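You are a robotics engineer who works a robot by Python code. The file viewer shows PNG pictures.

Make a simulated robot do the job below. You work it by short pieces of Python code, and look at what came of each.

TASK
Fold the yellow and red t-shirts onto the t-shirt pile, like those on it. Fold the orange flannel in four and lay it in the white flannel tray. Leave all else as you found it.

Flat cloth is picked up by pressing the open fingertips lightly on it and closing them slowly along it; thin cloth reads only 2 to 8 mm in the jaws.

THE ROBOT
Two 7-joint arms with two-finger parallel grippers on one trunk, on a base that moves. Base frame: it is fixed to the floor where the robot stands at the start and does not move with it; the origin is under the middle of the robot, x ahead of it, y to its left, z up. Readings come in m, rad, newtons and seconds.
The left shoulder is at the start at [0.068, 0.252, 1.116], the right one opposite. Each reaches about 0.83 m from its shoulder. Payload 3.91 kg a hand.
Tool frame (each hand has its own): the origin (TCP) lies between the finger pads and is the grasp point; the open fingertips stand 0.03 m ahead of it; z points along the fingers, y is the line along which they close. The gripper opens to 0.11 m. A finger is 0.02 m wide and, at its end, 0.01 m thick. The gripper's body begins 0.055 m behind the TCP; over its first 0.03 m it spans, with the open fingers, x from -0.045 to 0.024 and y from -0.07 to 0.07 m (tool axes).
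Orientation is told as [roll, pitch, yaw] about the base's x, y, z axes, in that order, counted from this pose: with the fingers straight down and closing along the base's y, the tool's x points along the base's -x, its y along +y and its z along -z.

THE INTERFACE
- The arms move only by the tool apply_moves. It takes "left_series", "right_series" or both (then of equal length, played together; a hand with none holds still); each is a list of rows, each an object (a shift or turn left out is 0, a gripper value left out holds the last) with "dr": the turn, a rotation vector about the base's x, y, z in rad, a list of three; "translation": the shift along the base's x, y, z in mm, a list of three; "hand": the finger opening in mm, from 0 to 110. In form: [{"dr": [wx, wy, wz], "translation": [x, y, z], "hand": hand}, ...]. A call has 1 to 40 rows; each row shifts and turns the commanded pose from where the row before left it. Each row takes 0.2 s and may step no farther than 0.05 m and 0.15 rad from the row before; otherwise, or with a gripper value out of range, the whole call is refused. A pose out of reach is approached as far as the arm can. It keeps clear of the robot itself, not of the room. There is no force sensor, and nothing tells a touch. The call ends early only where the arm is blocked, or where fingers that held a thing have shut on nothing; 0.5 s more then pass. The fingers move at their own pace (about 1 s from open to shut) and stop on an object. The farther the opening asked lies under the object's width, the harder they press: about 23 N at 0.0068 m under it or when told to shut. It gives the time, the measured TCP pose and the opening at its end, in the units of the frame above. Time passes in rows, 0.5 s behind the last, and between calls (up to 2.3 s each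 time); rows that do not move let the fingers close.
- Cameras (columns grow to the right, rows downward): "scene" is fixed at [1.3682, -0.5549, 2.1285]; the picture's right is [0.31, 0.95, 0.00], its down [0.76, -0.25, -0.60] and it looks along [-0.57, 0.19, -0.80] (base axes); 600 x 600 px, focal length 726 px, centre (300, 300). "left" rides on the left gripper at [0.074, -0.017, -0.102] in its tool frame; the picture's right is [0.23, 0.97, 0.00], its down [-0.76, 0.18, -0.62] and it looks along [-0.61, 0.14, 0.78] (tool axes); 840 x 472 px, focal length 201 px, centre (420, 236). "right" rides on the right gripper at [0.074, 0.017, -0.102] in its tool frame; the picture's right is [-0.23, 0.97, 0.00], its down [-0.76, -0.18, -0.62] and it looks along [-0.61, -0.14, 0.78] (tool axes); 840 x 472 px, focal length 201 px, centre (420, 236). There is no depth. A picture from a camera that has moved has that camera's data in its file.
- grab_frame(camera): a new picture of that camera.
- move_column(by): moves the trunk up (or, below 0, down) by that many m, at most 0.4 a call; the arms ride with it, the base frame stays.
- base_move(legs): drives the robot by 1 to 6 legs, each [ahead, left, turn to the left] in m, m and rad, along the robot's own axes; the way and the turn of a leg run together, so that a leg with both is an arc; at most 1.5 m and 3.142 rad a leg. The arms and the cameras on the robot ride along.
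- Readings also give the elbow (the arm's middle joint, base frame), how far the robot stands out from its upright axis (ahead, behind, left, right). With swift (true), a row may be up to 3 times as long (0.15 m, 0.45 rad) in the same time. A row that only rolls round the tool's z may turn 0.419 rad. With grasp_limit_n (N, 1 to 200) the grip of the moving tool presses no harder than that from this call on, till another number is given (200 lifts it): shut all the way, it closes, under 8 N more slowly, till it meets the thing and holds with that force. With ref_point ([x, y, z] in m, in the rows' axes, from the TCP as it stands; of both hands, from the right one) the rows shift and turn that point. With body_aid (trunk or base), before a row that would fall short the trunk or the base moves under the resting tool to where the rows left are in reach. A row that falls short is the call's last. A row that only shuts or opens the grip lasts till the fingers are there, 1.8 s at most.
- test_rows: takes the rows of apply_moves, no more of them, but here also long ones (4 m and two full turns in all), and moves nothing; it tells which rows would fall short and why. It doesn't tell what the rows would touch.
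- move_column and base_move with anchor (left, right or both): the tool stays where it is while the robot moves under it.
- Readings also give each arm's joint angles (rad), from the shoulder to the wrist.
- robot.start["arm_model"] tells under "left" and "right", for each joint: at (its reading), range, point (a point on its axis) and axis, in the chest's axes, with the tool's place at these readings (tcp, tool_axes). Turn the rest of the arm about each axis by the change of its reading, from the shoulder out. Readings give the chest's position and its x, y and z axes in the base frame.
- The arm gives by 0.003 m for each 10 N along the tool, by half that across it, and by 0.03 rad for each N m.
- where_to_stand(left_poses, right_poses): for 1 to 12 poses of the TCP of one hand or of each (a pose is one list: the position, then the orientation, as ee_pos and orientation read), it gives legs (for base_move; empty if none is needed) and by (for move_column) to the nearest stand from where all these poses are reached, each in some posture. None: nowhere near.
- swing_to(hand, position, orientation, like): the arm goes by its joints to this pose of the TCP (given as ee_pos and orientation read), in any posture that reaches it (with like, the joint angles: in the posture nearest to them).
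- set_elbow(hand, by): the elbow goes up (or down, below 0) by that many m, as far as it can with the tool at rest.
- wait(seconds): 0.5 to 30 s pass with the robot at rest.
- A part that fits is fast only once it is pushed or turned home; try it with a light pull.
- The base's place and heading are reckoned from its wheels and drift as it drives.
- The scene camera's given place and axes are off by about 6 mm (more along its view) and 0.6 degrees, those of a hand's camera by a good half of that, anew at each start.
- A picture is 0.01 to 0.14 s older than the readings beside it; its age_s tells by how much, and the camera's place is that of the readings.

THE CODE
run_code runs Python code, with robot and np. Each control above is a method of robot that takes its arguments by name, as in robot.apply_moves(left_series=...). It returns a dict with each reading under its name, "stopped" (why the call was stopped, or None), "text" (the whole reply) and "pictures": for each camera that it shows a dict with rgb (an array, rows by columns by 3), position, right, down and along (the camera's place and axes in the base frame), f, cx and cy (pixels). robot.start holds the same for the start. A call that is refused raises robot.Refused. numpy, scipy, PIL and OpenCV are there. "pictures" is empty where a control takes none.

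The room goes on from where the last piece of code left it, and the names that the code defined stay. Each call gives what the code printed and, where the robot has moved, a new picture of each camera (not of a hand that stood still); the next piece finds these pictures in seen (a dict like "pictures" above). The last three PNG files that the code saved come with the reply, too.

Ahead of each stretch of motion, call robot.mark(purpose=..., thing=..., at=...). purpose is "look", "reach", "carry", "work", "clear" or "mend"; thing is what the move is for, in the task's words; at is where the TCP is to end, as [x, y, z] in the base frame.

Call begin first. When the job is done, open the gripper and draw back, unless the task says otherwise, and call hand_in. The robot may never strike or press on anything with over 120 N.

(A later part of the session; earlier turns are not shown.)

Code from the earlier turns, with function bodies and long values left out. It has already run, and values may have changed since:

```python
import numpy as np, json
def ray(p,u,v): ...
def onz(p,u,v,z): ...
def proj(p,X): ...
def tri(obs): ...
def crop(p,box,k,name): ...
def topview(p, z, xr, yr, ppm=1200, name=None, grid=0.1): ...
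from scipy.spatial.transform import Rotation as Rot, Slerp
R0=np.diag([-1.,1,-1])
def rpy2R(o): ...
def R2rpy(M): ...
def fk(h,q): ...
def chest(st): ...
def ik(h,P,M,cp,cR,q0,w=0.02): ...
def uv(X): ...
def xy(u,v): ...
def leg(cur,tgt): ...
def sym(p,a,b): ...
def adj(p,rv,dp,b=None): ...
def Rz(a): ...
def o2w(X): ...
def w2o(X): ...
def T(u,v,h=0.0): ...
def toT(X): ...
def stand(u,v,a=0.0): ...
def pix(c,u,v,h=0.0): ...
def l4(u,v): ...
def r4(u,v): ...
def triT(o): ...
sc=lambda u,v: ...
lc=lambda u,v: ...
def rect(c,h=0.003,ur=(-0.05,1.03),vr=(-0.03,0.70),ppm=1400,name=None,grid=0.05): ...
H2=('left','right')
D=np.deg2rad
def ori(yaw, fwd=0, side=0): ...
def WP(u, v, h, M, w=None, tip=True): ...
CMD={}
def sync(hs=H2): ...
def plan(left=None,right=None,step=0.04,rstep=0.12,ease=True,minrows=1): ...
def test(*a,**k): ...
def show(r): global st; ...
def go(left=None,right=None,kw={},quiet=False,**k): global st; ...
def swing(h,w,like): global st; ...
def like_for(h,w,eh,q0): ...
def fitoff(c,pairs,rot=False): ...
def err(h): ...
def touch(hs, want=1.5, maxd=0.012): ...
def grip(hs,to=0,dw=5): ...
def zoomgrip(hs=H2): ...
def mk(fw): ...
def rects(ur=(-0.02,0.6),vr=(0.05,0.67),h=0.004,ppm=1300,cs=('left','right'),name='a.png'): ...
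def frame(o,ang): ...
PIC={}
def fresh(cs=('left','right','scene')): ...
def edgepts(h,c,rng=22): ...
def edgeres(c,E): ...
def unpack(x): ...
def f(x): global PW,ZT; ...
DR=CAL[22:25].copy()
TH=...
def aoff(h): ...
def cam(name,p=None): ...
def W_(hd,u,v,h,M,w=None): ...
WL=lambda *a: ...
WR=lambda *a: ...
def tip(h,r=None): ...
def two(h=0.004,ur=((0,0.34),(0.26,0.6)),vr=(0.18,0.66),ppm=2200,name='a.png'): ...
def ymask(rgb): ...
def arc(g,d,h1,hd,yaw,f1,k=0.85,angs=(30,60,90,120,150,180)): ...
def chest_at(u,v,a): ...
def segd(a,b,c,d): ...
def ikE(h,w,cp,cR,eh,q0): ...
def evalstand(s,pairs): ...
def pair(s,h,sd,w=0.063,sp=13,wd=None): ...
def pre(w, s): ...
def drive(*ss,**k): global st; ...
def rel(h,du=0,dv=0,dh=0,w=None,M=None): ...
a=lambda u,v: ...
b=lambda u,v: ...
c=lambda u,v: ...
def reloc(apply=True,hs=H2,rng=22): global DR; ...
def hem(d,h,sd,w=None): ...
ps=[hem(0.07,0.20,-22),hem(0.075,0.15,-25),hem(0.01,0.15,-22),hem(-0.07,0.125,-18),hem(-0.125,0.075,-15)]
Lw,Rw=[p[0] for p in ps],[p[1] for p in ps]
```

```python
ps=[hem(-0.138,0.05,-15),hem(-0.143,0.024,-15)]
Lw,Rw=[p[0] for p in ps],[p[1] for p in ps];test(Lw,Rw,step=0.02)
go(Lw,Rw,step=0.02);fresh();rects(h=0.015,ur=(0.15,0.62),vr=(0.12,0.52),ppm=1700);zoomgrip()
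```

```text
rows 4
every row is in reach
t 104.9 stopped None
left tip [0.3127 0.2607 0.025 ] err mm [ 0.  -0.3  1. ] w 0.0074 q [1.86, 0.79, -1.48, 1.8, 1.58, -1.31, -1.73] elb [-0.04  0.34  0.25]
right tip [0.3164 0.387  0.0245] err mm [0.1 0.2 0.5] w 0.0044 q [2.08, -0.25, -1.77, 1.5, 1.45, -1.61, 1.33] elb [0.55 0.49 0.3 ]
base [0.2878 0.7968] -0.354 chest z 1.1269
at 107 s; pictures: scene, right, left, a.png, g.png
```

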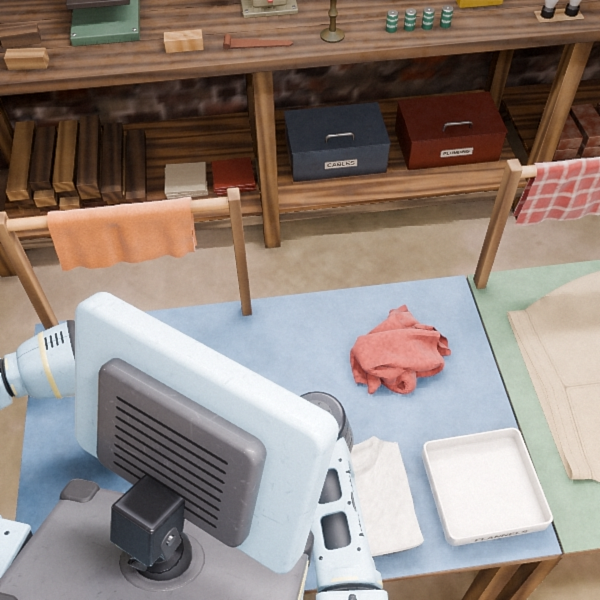

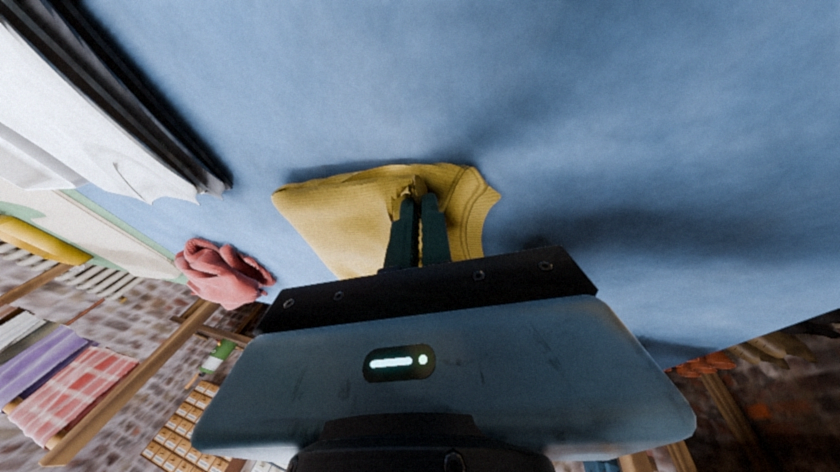

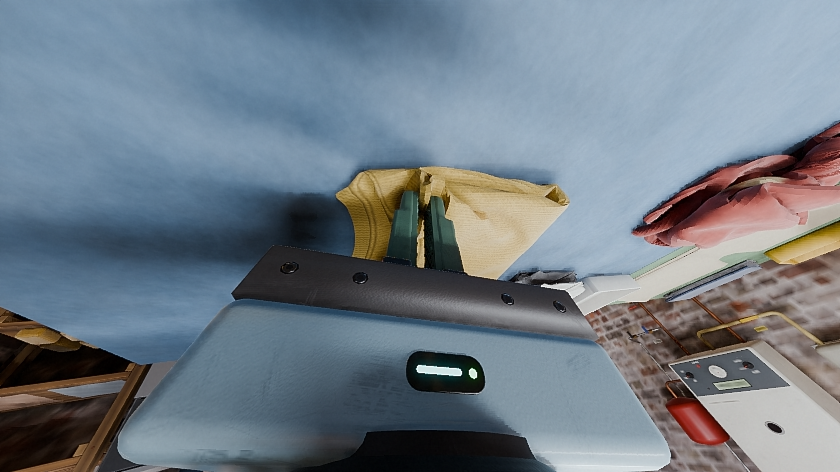

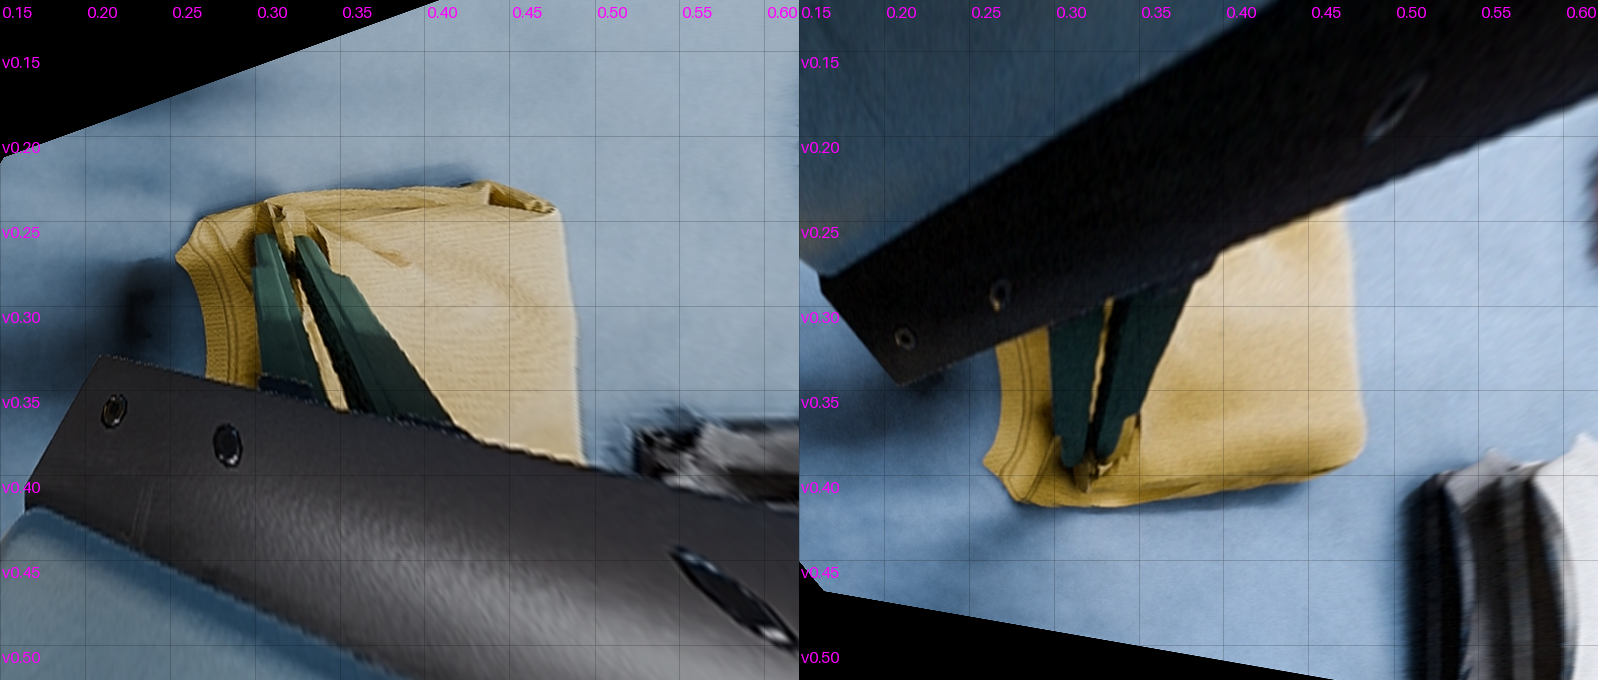

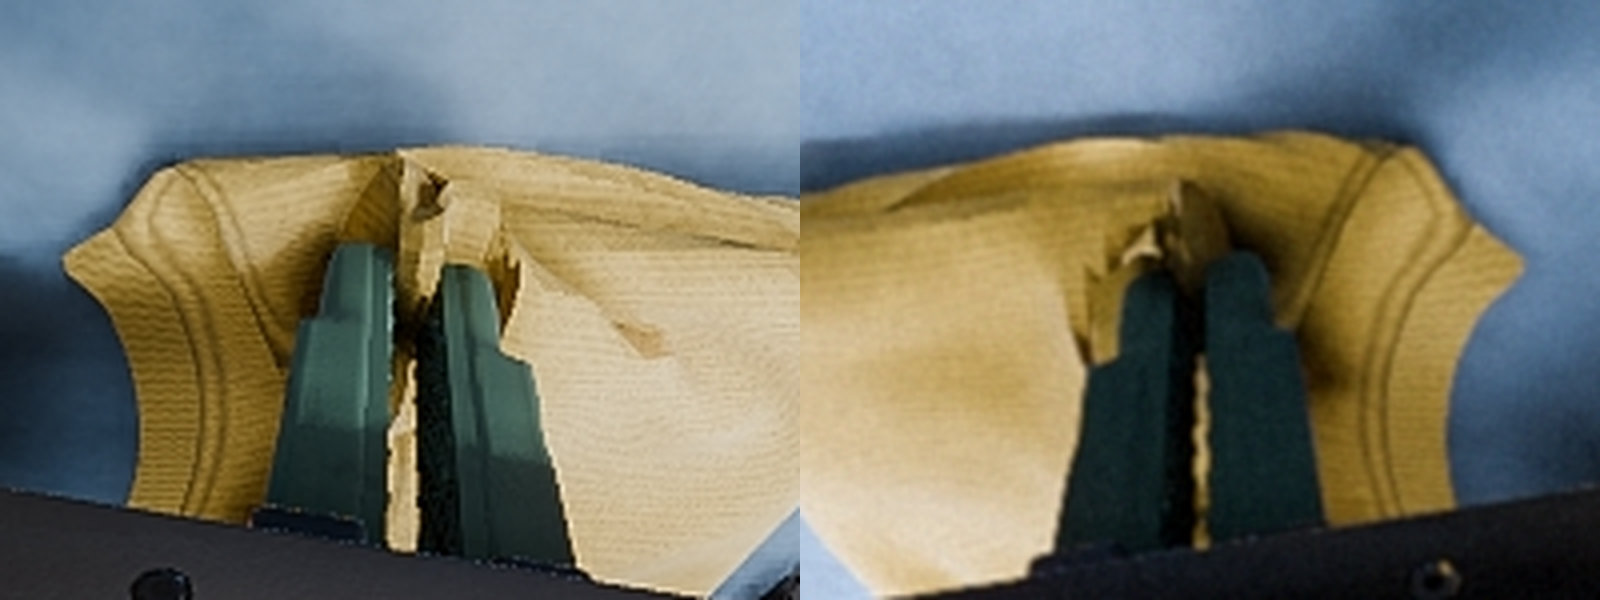

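```python
robot.mark(purpose='clear',thing='yellow t-shirt',at=hem(-0.19,0.04,0)[0][0].tolist())
p=hem(-0.143,0.026,-13,44);go([p[0]],[p[1]],minrows=4,quiet=True)
ps=[hem(-0.17,0.027,-5,44),hem(-0.19,0.036,2,44),hem(-0.17,0.08,0,44),hem(-0.02,0.13,0,50)]
Lw,Rw=[p[0] for p in ps],[p[1] for p in ps];test(Lw,Rw,step=0.025)
robot.mark(purpose='reach',thing='yellow t-shirt',at=Lw[-1][0].tolist())
go(Lw,Rw,step=0.025);fresh();rects(h=0.015,ur=(0.15,0.62),vr=(0.12,0.52),ppm=1700)
```

```text
rows 12
every row is in reach
t 111.2 stopped None
left tip [0.4348 0.2476 0.1312] err mm [ 0.7 -0.4  1.2] w 0.0497 q [2.11, 0.25, -1.47, 1.26, 1.68, -1.71, -1.68] elb [0.14 0.32 0.31]
right tip [0.438  0.3737 0.131 ] err mm [ 0.6 -0.5  1. ] w 0.0499 q [2.17, 0.26, -1.52, 1.81, 1.58, -1.58, 1.11] elb [0.72 0.53 0.33]
base [0.2878 0.7968] -0.354 chest z 1.1263
at 111 s; pictures: scene, right, left, a.png
```

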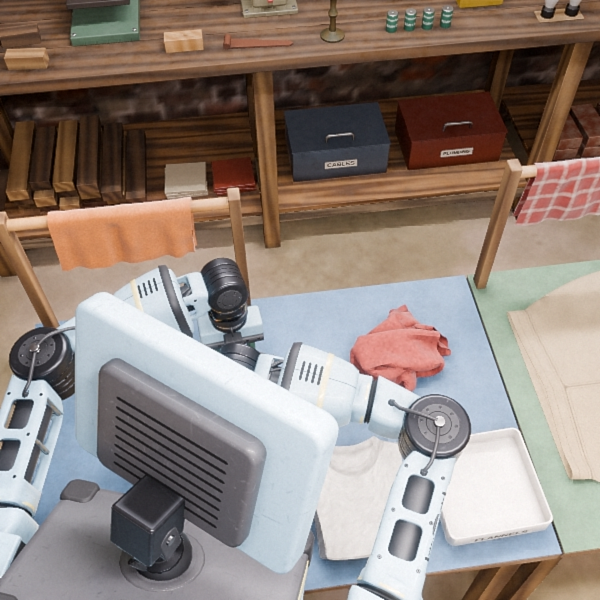

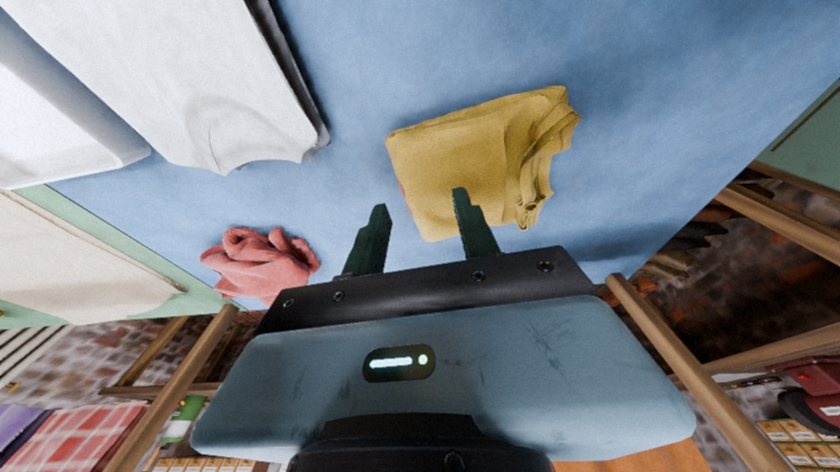

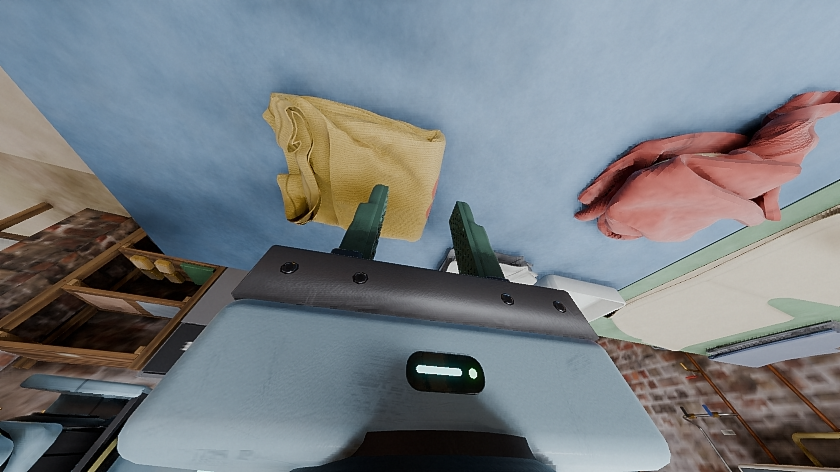

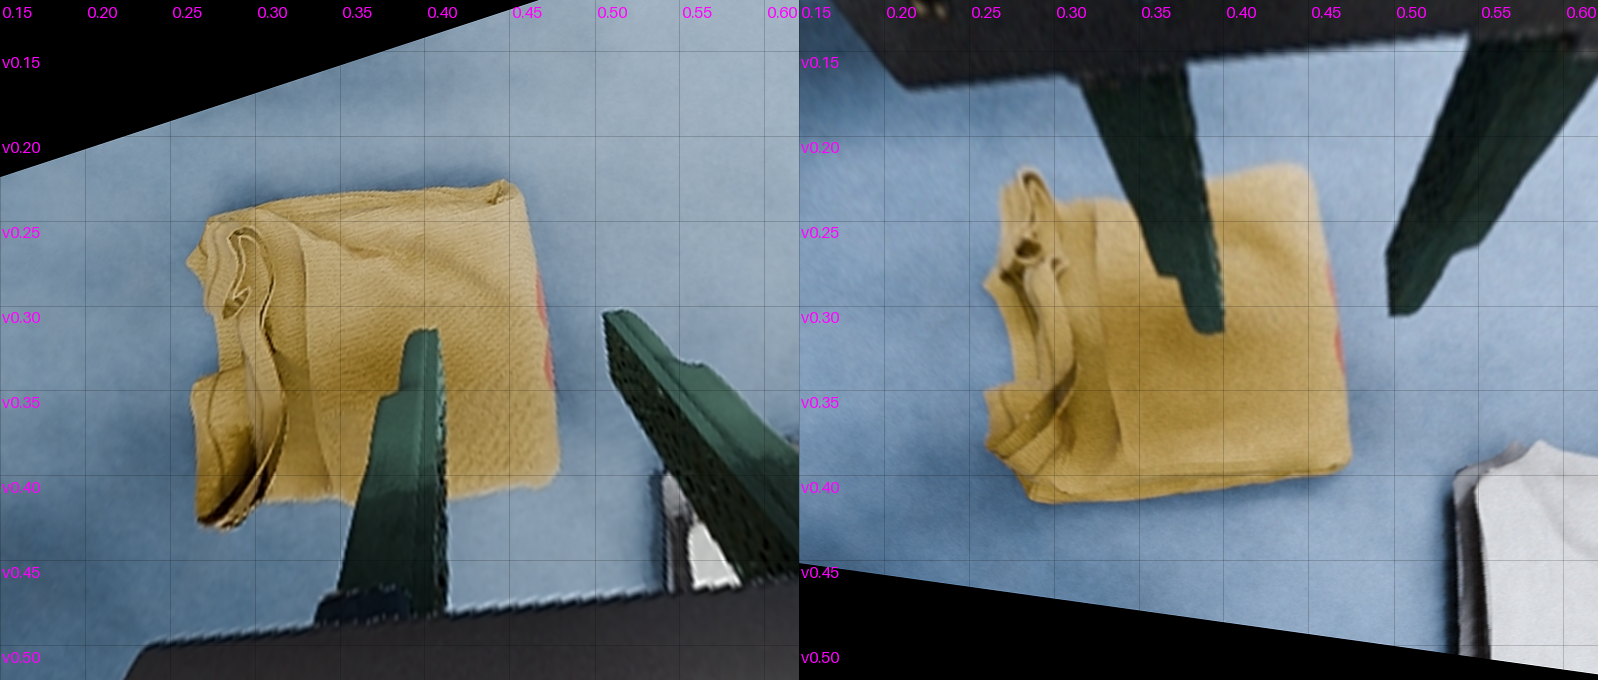

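```python
crop(PIC['left'],(250,80,460,250),6,'a.png');crop(PIC['right'],(375,75,595,250),6,'b.png')
```

```text
at 111 s; pictures: a.png, b.png
```

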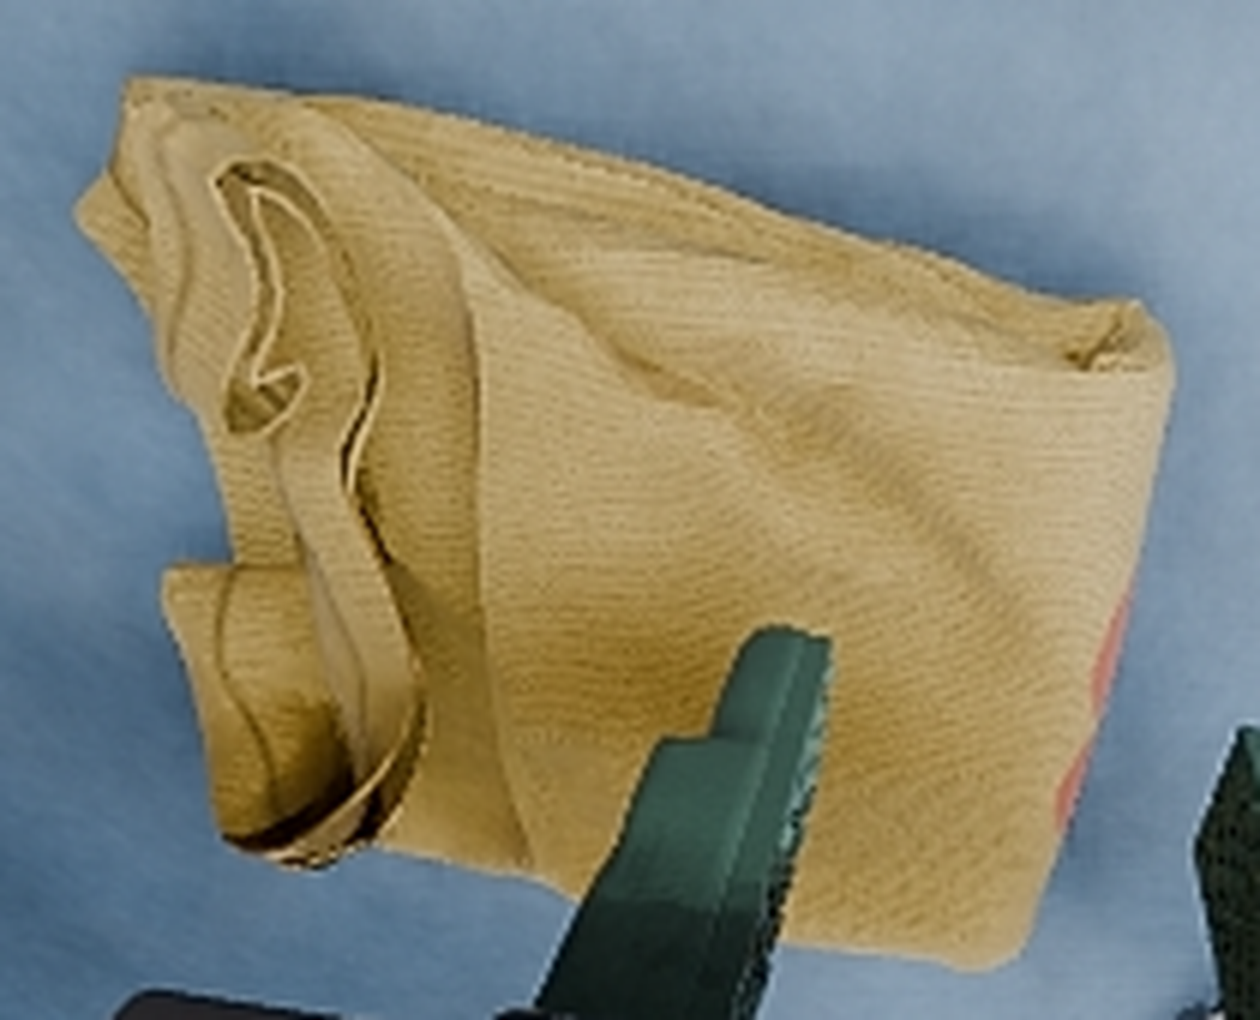

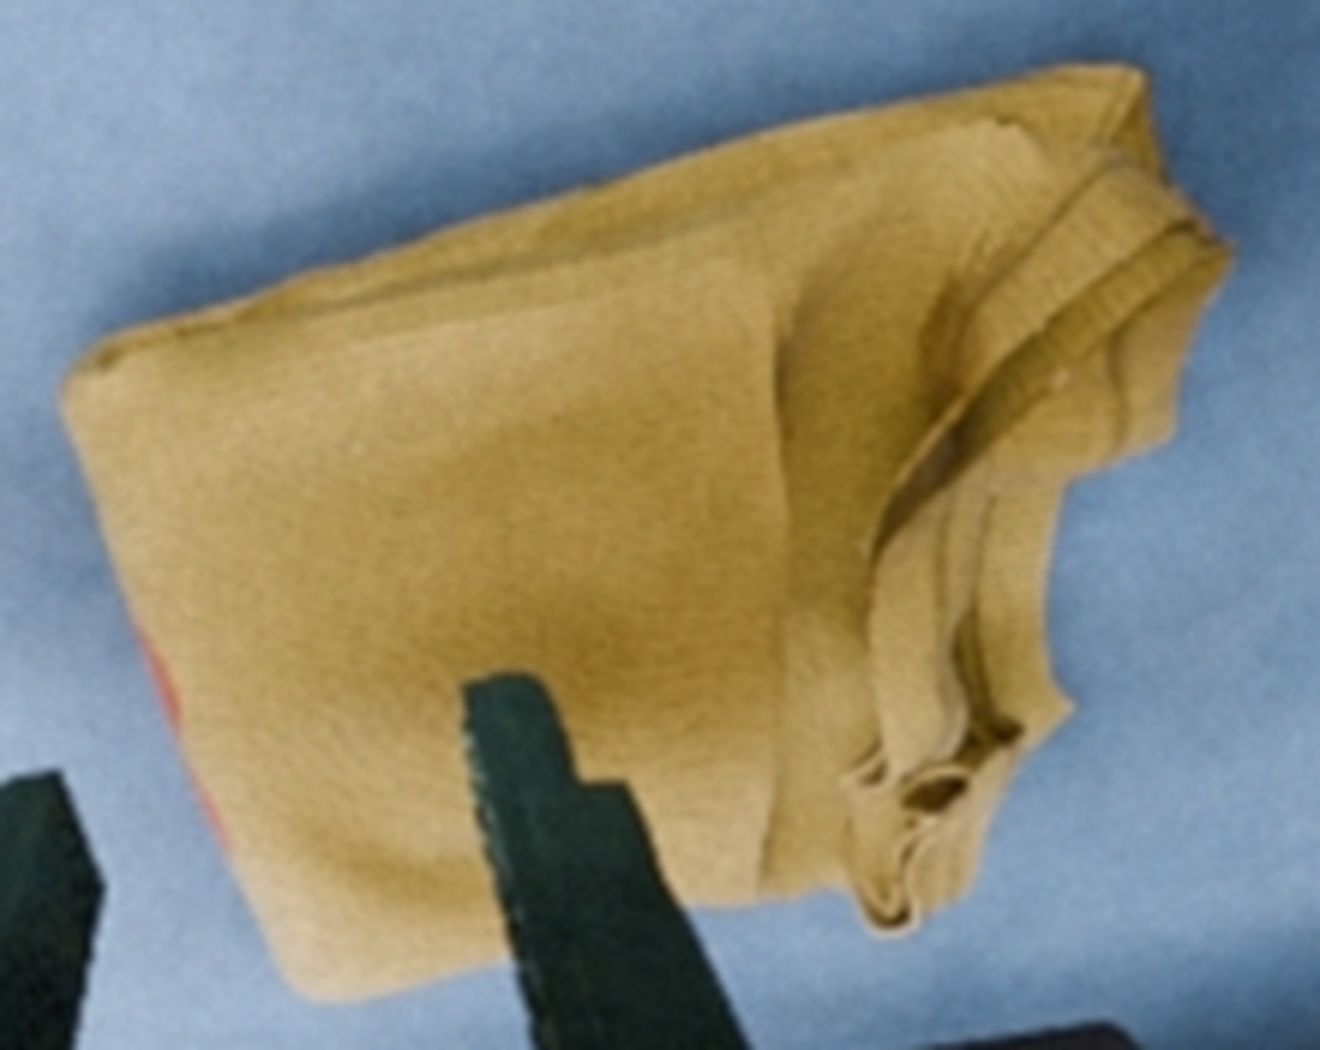

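```python
cl,cr=cam('left'),cam('right')
a=lambda u,v:(cl,250+u/6,80+v/6);b=lambda u,v:(cr,375+u/6,75+v/6)
for n,p,q in[('hem far',a(240,163),b(890,935)),('flap1 in',a(245,425),b(940,775)),('flap2 in',a(165,570),b(1172,435)),('hem near',a(225,845),b(1190,222)),('ridge',a(482,560),b(785,560)),('collar',a(75,210),b(1073,708)),('apple1',a(1112,650),b(205,800)),('apple2',a(1068,790),b(160,675)),('fold far',a(1165,350),b(305,990)),('fold near',a(1005,960),b(68,385))]:
    print(n,*triT([p,q]))
```

```text
hem far [0.3015 0.2457 0.0409] [0.0006, 0.0006]
flap1 in [0.2977 0.291  0.0384] [0.0008, 0.0008]
flap2 in [0.2591 0.3496 0.0112] [0.0023, 0.0023]
hem near [0.2848 0.3977 0.042 ] [0.002, 0.002]
ridge [0.3265 0.3284 0.0019] [0.0003, 0.0003]
collar [0.251  0.2792 0.0026] [0.0009, 0.0009]
apple1 [0.4657 0.2936 0.0176] [0.0019, 0.0019]
apple2 [0.4689 0.3311 0.0213] [0.0018, 0.0018]
fold far [0.4499 0.2297 0.0228] [0.0028, 0.0028]
fold near [0.4732 0.393  0.0207] [0.0013, 0.0013]
at 111 s; pictures: none, as the robot has not moved
```

```python
Yp=frame((0.469,0.314),7)
oL=ori(-173,-6,12);oR=ori(7,6,12)
gl=Yp(-0.017,-0.06);gr=Yp(-0.016,0.06)
Lw=[WL(*gl,0.05,oL,48),WL(*gl,0.011,oL,48)];Rw=[WR(*gr,0.05,oR,48),WR(*gr,0.011,oR,48)]
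test(Lw,Rw,step=0.025)
robot.mark(purpose='reach',thing='yellow t-shirt',at=Lw[-1][0].tolist())
go(Lw,Rw,step=0.025)
touch(H2,want=1.6,maxd=0.009);zoomgrip()
```

```text
rows 6
every row is in reach
t 112.7 stopped None
left tip [0.4452 0.2569 0.012 ] err mm [0.5 0.2 1. ] w 0.0497 q [1.97, 0.07, -1.63, 1.05, 1.57, -1.69, -1.68] elb [0.2  0.34 0.26]
right tip [0.4602 0.3756 0.0112] err mm [ 0.1 -0.2  0.2] w 0.0467 q [1.91, 0.44, -1.6, 1.85, 1.41, -1.28, 0.95] elb [0.76 0.57 0.25]
base [0.2878 0.7968] -0.354 chest z 1.1248
[('left', np.float64(0.0111), array([ 0.5, -0.3,  1. ])), ('right', np.float64(0.0088), array([-0.2, -0.5,  0.8]))]
[('left', np.float64(0.0103), array([ 0.6, -0.1,  1.1])), ('right', np.float64(0.0081), array([ 0. , -0.5,  1.2]))]
[('left', np.float64(0.01), array([0.3, 0. , 1.6])), ('right', np.float64(0.0081), array([ 0.1, -0.6,  1.2]))]
at 115 s; pictures: scene, right, left, g.png
```

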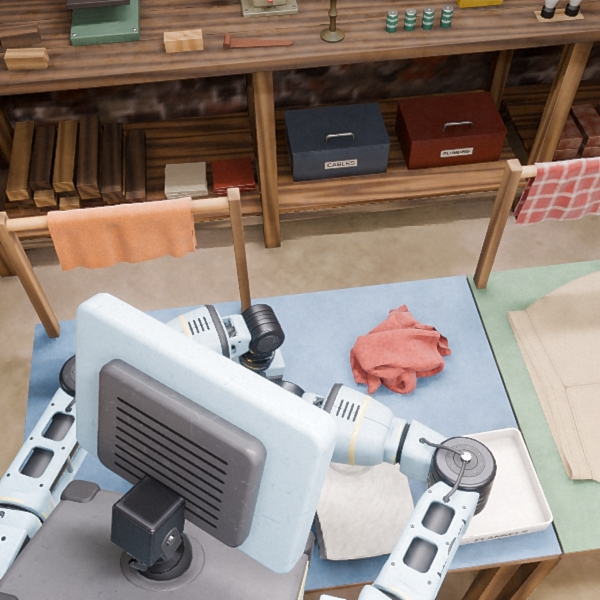

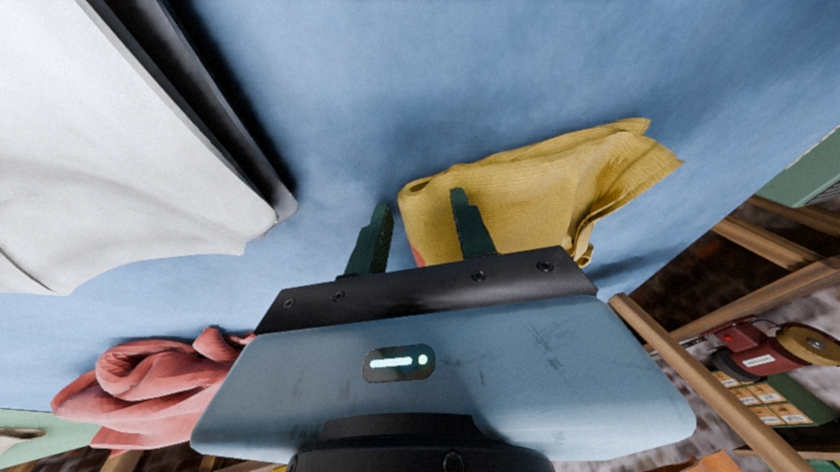

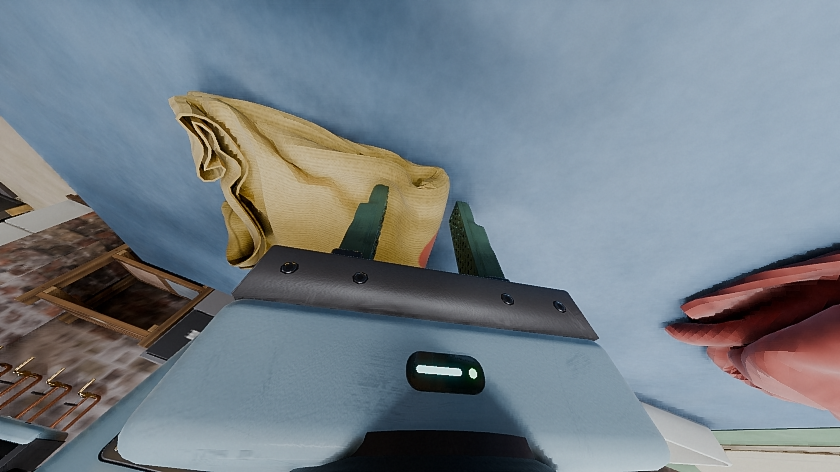

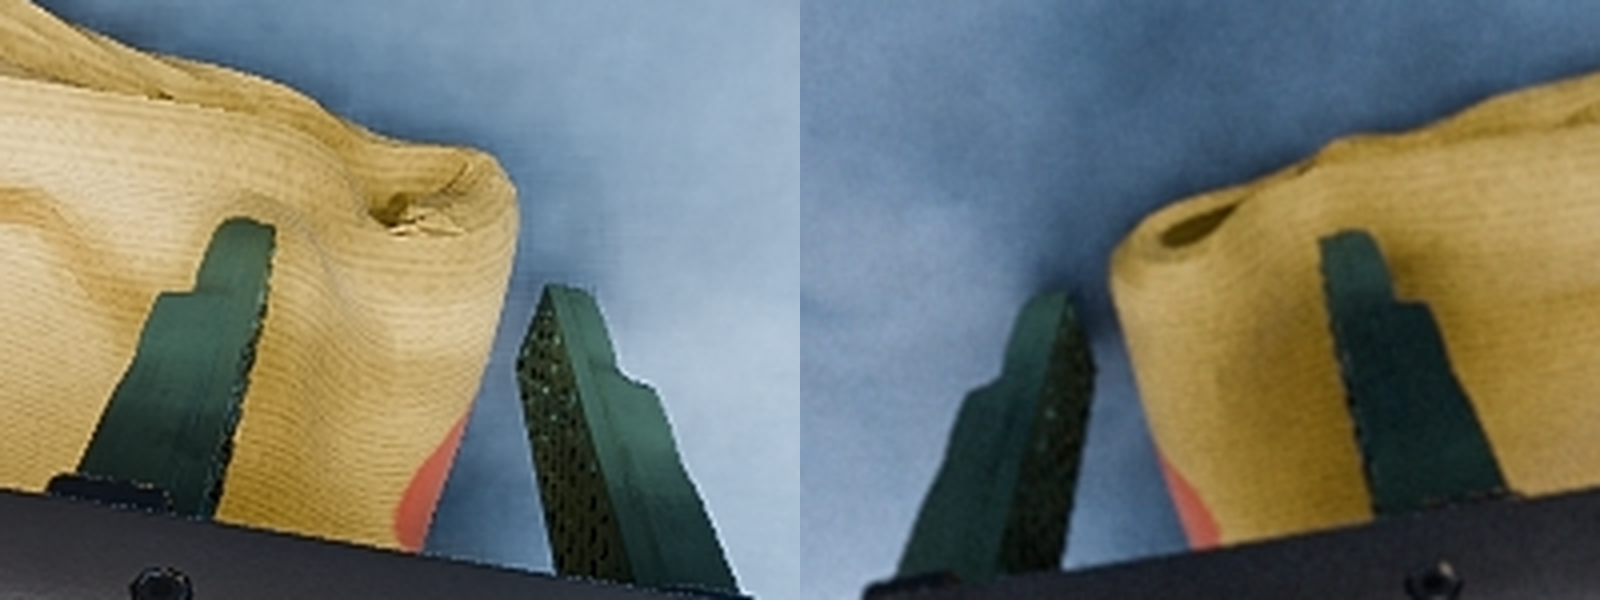

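```python
robot.mark(purpose='carry',thing='yellow t-shirt',at=CMD['left'][0].tolist())
go([rel('left',0,0,0.004,0)],[rel('right',0,0,0.004,0)],minrows=9,ease=False,kw=dict(grasp_limit_n=9));zoomgrip()
```

```text
t 123.8 stopped None
left tip [0.4448 0.2568 0.0138] err mm [ 0.4 -0.1  1.4] w 0.0131 q [1.97, 0.07, -1.62, 1.05, 1.56, -1.7, -1.68] elb [0.2  0.34 0.26]
right tip [0.4603 0.3762 0.0116] err mm [ 0.6 -0.1  0.7] w 0.0097 q [1.91, 0.44, -1.6, 1.85, 1.42, -1.28, 0.95] elb [0.76 0.57 0.24]
base [0.2878 0.7968] -0.354 chest z 1.1248
at 124 s; pictures: scene, right, left, g.png
```

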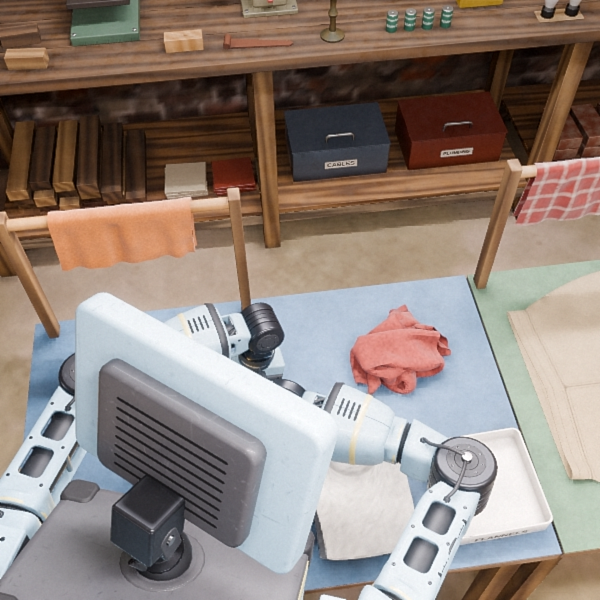

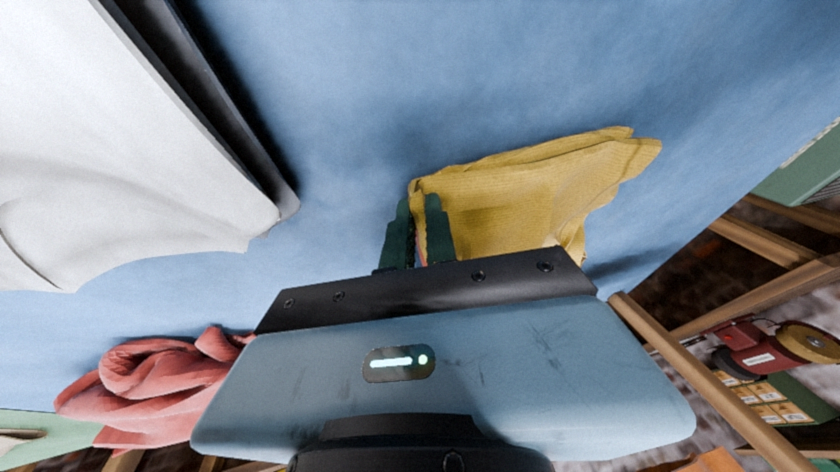

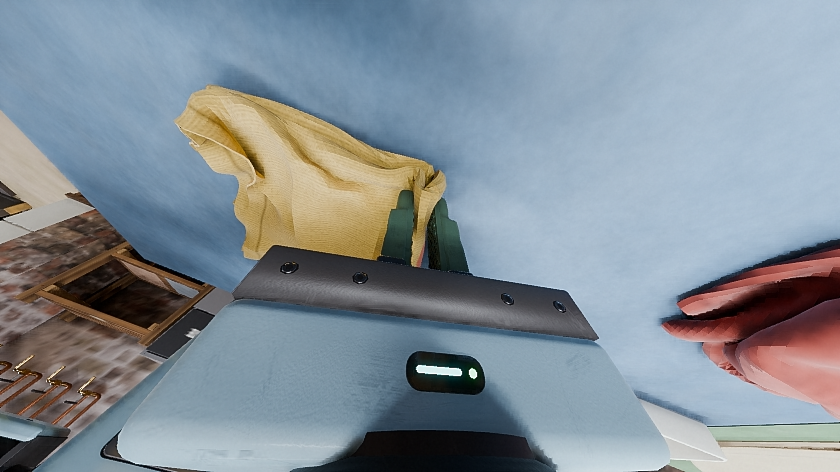

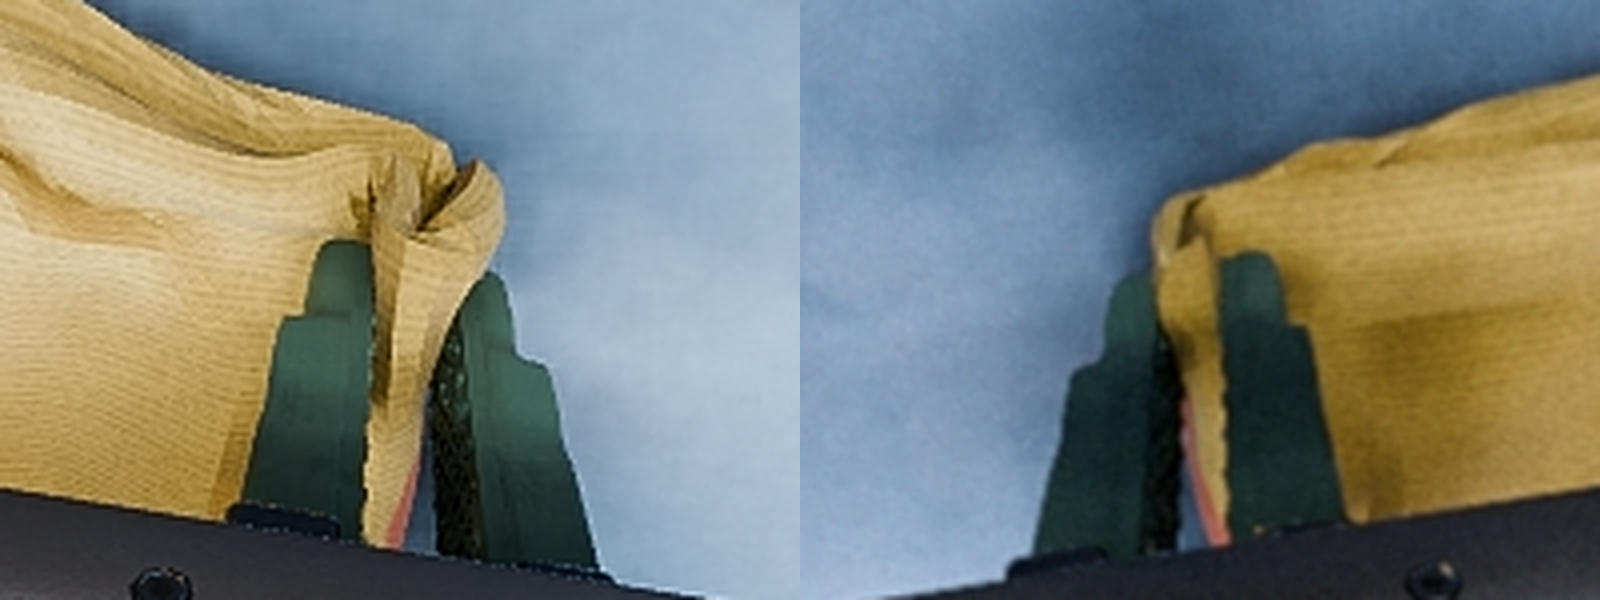

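```python
SEP=float(np.linalg.norm(tip('left')[:2]-tip('right')[:2]));print(SEP)
def pk(u,v,h,a,tilt=0,w=None,sep=None,sp=6):
    # two-hand grip; a=0: side by side facing -v; tilt>0: fingers point toward -v (turned by a)
    sep=sep or SEP;Z=Rz(D(a));r=np.array([np.cos(D(a)),-np.sin(D(a))])*sep/2
    Hd=Rz(TH+np.pi-DR[2]);out=[]
    for hd,sg in(('left',-1),('right',1)):
        M=Hd@Z@Rot.from_rotvec([0,-D(tilt),0]).as_matrix()@Rot.from_rotvec([sg*D(sp),0,0]).as_matrix()@Rz(sg*np.pi/2)@R0
        out.append(W_(hd,u+sg*r[0],v+sg*r[1],h,M,w))
    return out
c=(tip('left')+tip('right'))/2
p=pk(c[0],c[1],c[2],-83,-12);print([np.round((a[0]-CMD[h][0])*1000,1) for a,h in zip(p,H2)],[Rot.from_matrix(a[1]@CMD[h][1].T).magnitude() for a,h in zip(p,H2)])
SP=(0.631,1.04,0)
print(evalstand(SP,[pk(0.631,0.385,0.25,0,0),pk(0.631,0.5,0.15,0,30),pk(0.631,0.588,0.055,0,55)]))
ps=[pk(c[0]-0.005,c[1],0.07,-83,-10),pk(c[0]-0.02,c[1],0.19,-83,-3),pk(0.44,0.30,0.275,-70,0),pk(0.46,0.275,0.28,-53,0),pk(0.48,0.245,0.28,-36,0),pk(0.505,0.21,0.28,-20,0)]
Lw,Rw=[p[0] for p in ps],[p[1] for p in ps];test(Lw,Rw,step=0.03,rstep=0.1)
```

```text
0.1204105960007375
[array([-0.5,  0.1,  0.3]), array([-0. , -0.2,  1.8])] [0.03029513835481939, 0.030773383282490786]
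[[0.63, 0.64, 0.17, 0.004], [0.4, 0.4, 0.17, 0.0], [0.28, 0.29, 0.17, 0.0]]
rows 19
every row is in reach
at 127 s; pictures: scene
```

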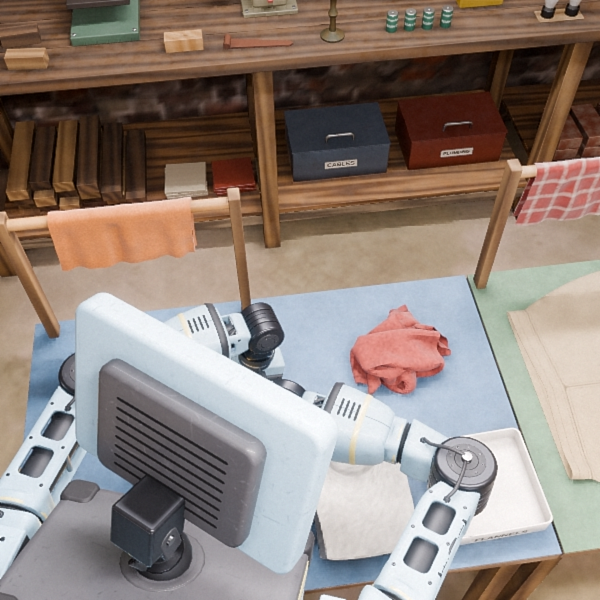

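```python
ps[-1]=pk(0.505,0.21,0.28,-20,8);Lw,Rw=[p[0] for p in ps],[p[1] for p in ps]
robot.mark(purpose='carry',thing='yellow t-shirt',at=pk(0.631,0.588,0.055,0,55)[0][0].tolist())
go(Lw,Rw,step=0.03,rstep=0.1)
```

```text
t 132.0 stopped None
left tip [0.4486 0.1892 0.2808] err mm [-0.1  0.1  0.8] w 0.0103 q [2.42, 0.21, -1.53, 1.05, 1.77, -1.66, -0.71] elb [0.15 0.34 0.41]
right tip [0.5607 0.2308 0.2799] err mm [-0.2 -1.  -0.1] w 0.0076 q [2.34, 0.17, -1.39, 0.98, 1.64, -1.74, -0.74] elb [0.69 0.53 0.39]
base [0.2878 0.7968] -0.354 chest z 1.126
at 132 s; pictures: scene, right, left
```

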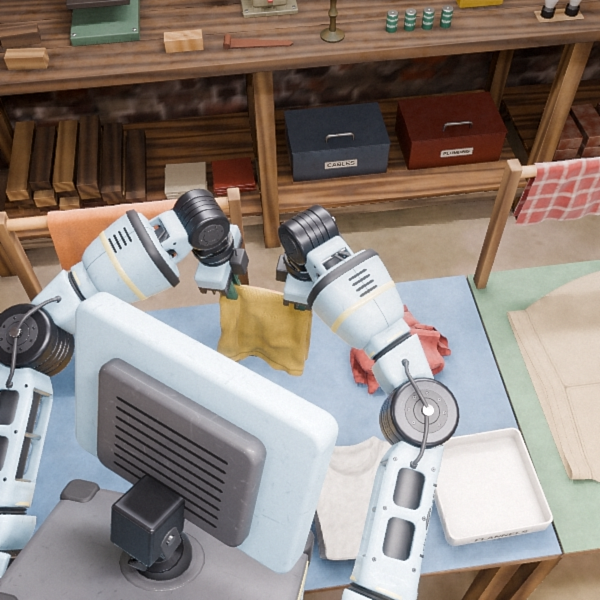

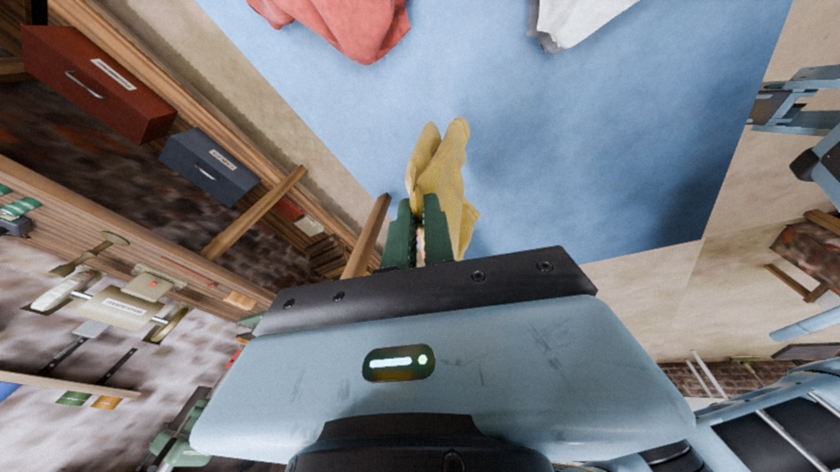

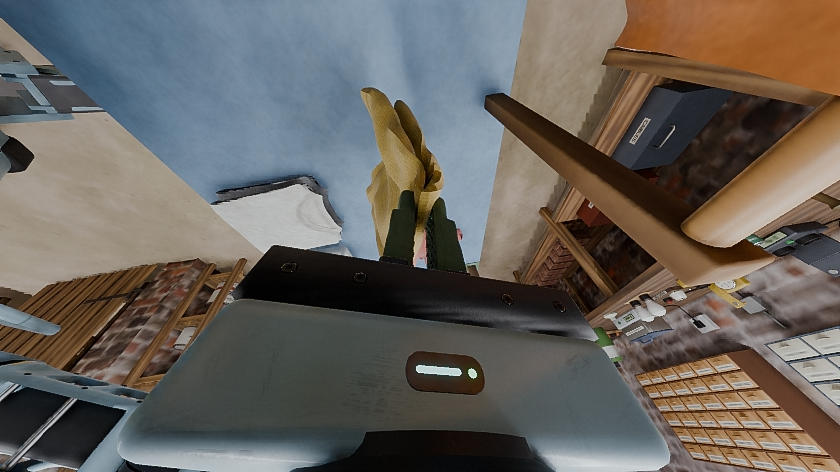

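```python
drive((0.631,1.03,0));fresh();reloc(False)
rects(h=0.035,ur=(0.45,0.82),vr=(0.28,0.68),ppm=1400,cs=('left','right','scene'))
```

```text
t 138.1 stopped None
left tip [0.5702 0.3989 0.2803] err mm [0. 0. 0.] w 0.0099 q [2.41, 0.21, -1.53, 1.05, 1.77, -1.66, -0.71] elb [0.34 0.65 0.41]
right tip [0.6903 0.3969 0.2798] err mm [0. 0. 0.] w 0.0074 q [2.34, 0.18, -1.39, 0.99, 1.64, -1.74, -0.73] elb [0.91 0.63 0.39]
base [0.6408 1.0204] 0.017 chest z 1.1259
reloc [-0.0001  0.0001  0.0046] {'left': [25, 0, 6, 0], 'right': [27, 0, 7, 0]} med 0.18
at 139 s; pictures: scene, right, left, a.png
```

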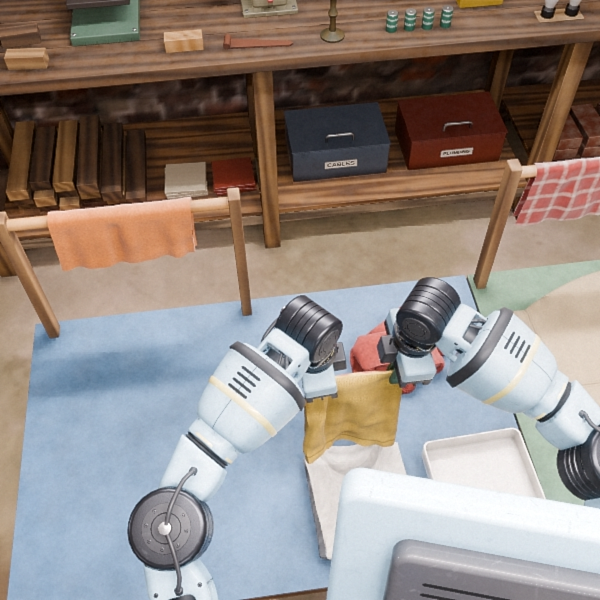

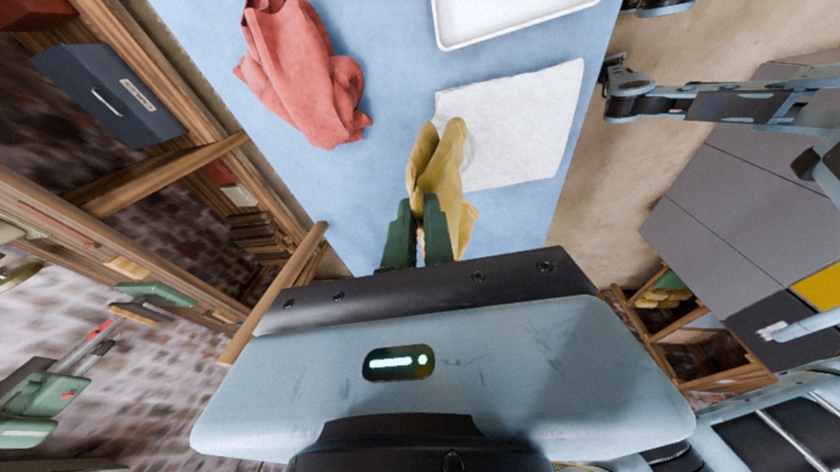

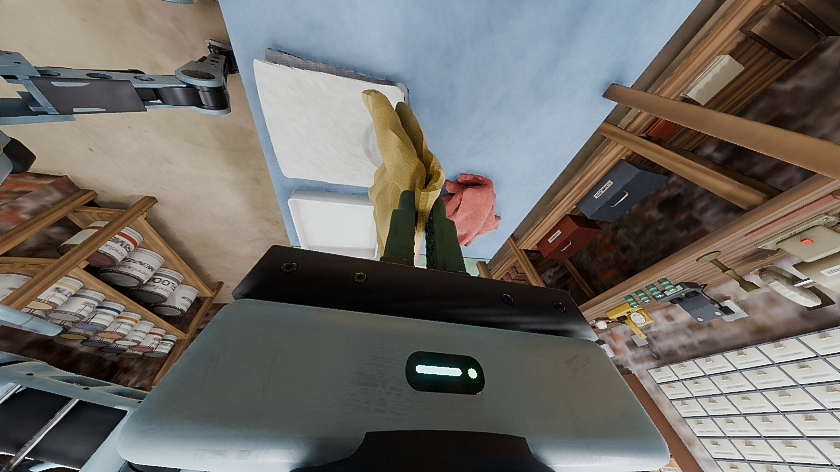

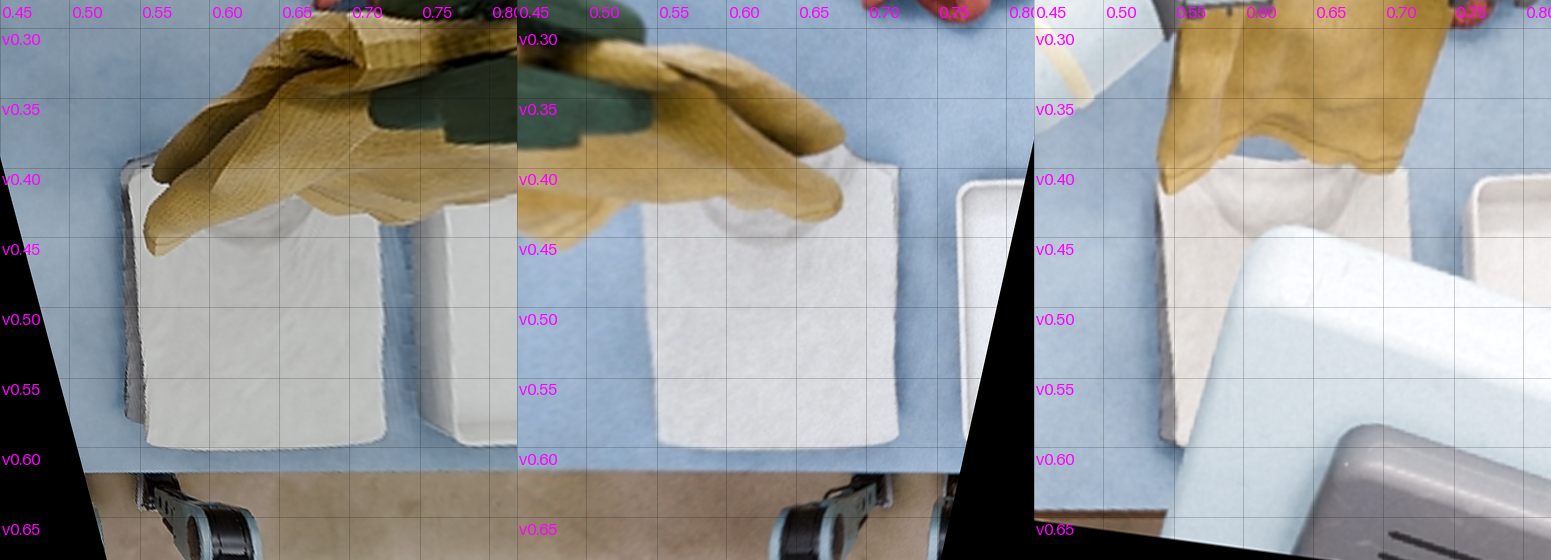

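```python
cl,cr,cs=cam('left'),cam('right'),cam('scene')
print(triT([(cl,364,91),(cs,309,463),(cr,479,215)]))
print(triT([(cr,461,119),(cs,391,446),(cl,368,191)]))
print(triT([(cl,398,100),(cr,440,215)]))
crop(PIC['left'],(340,70,480,270),5,'a.png');crop(PIC['right'],(380,100,520,280),5,'b.png');crop(PIC['scene'],(280,350,440,490),6,'c.png')
```

```text
(array([0.5409, 0.4542, 0.1144]), [0.0007, 0.0007, 0.0001])
(array([0.6926, 0.4356, 0.0924]), [0.0026, 0.003, 0.0049])
(array([0.5441, 0.3992, 0.1084]), [0.0147, 0.0147])
at 139 s; pictures: a.png, b.png, c.png
```

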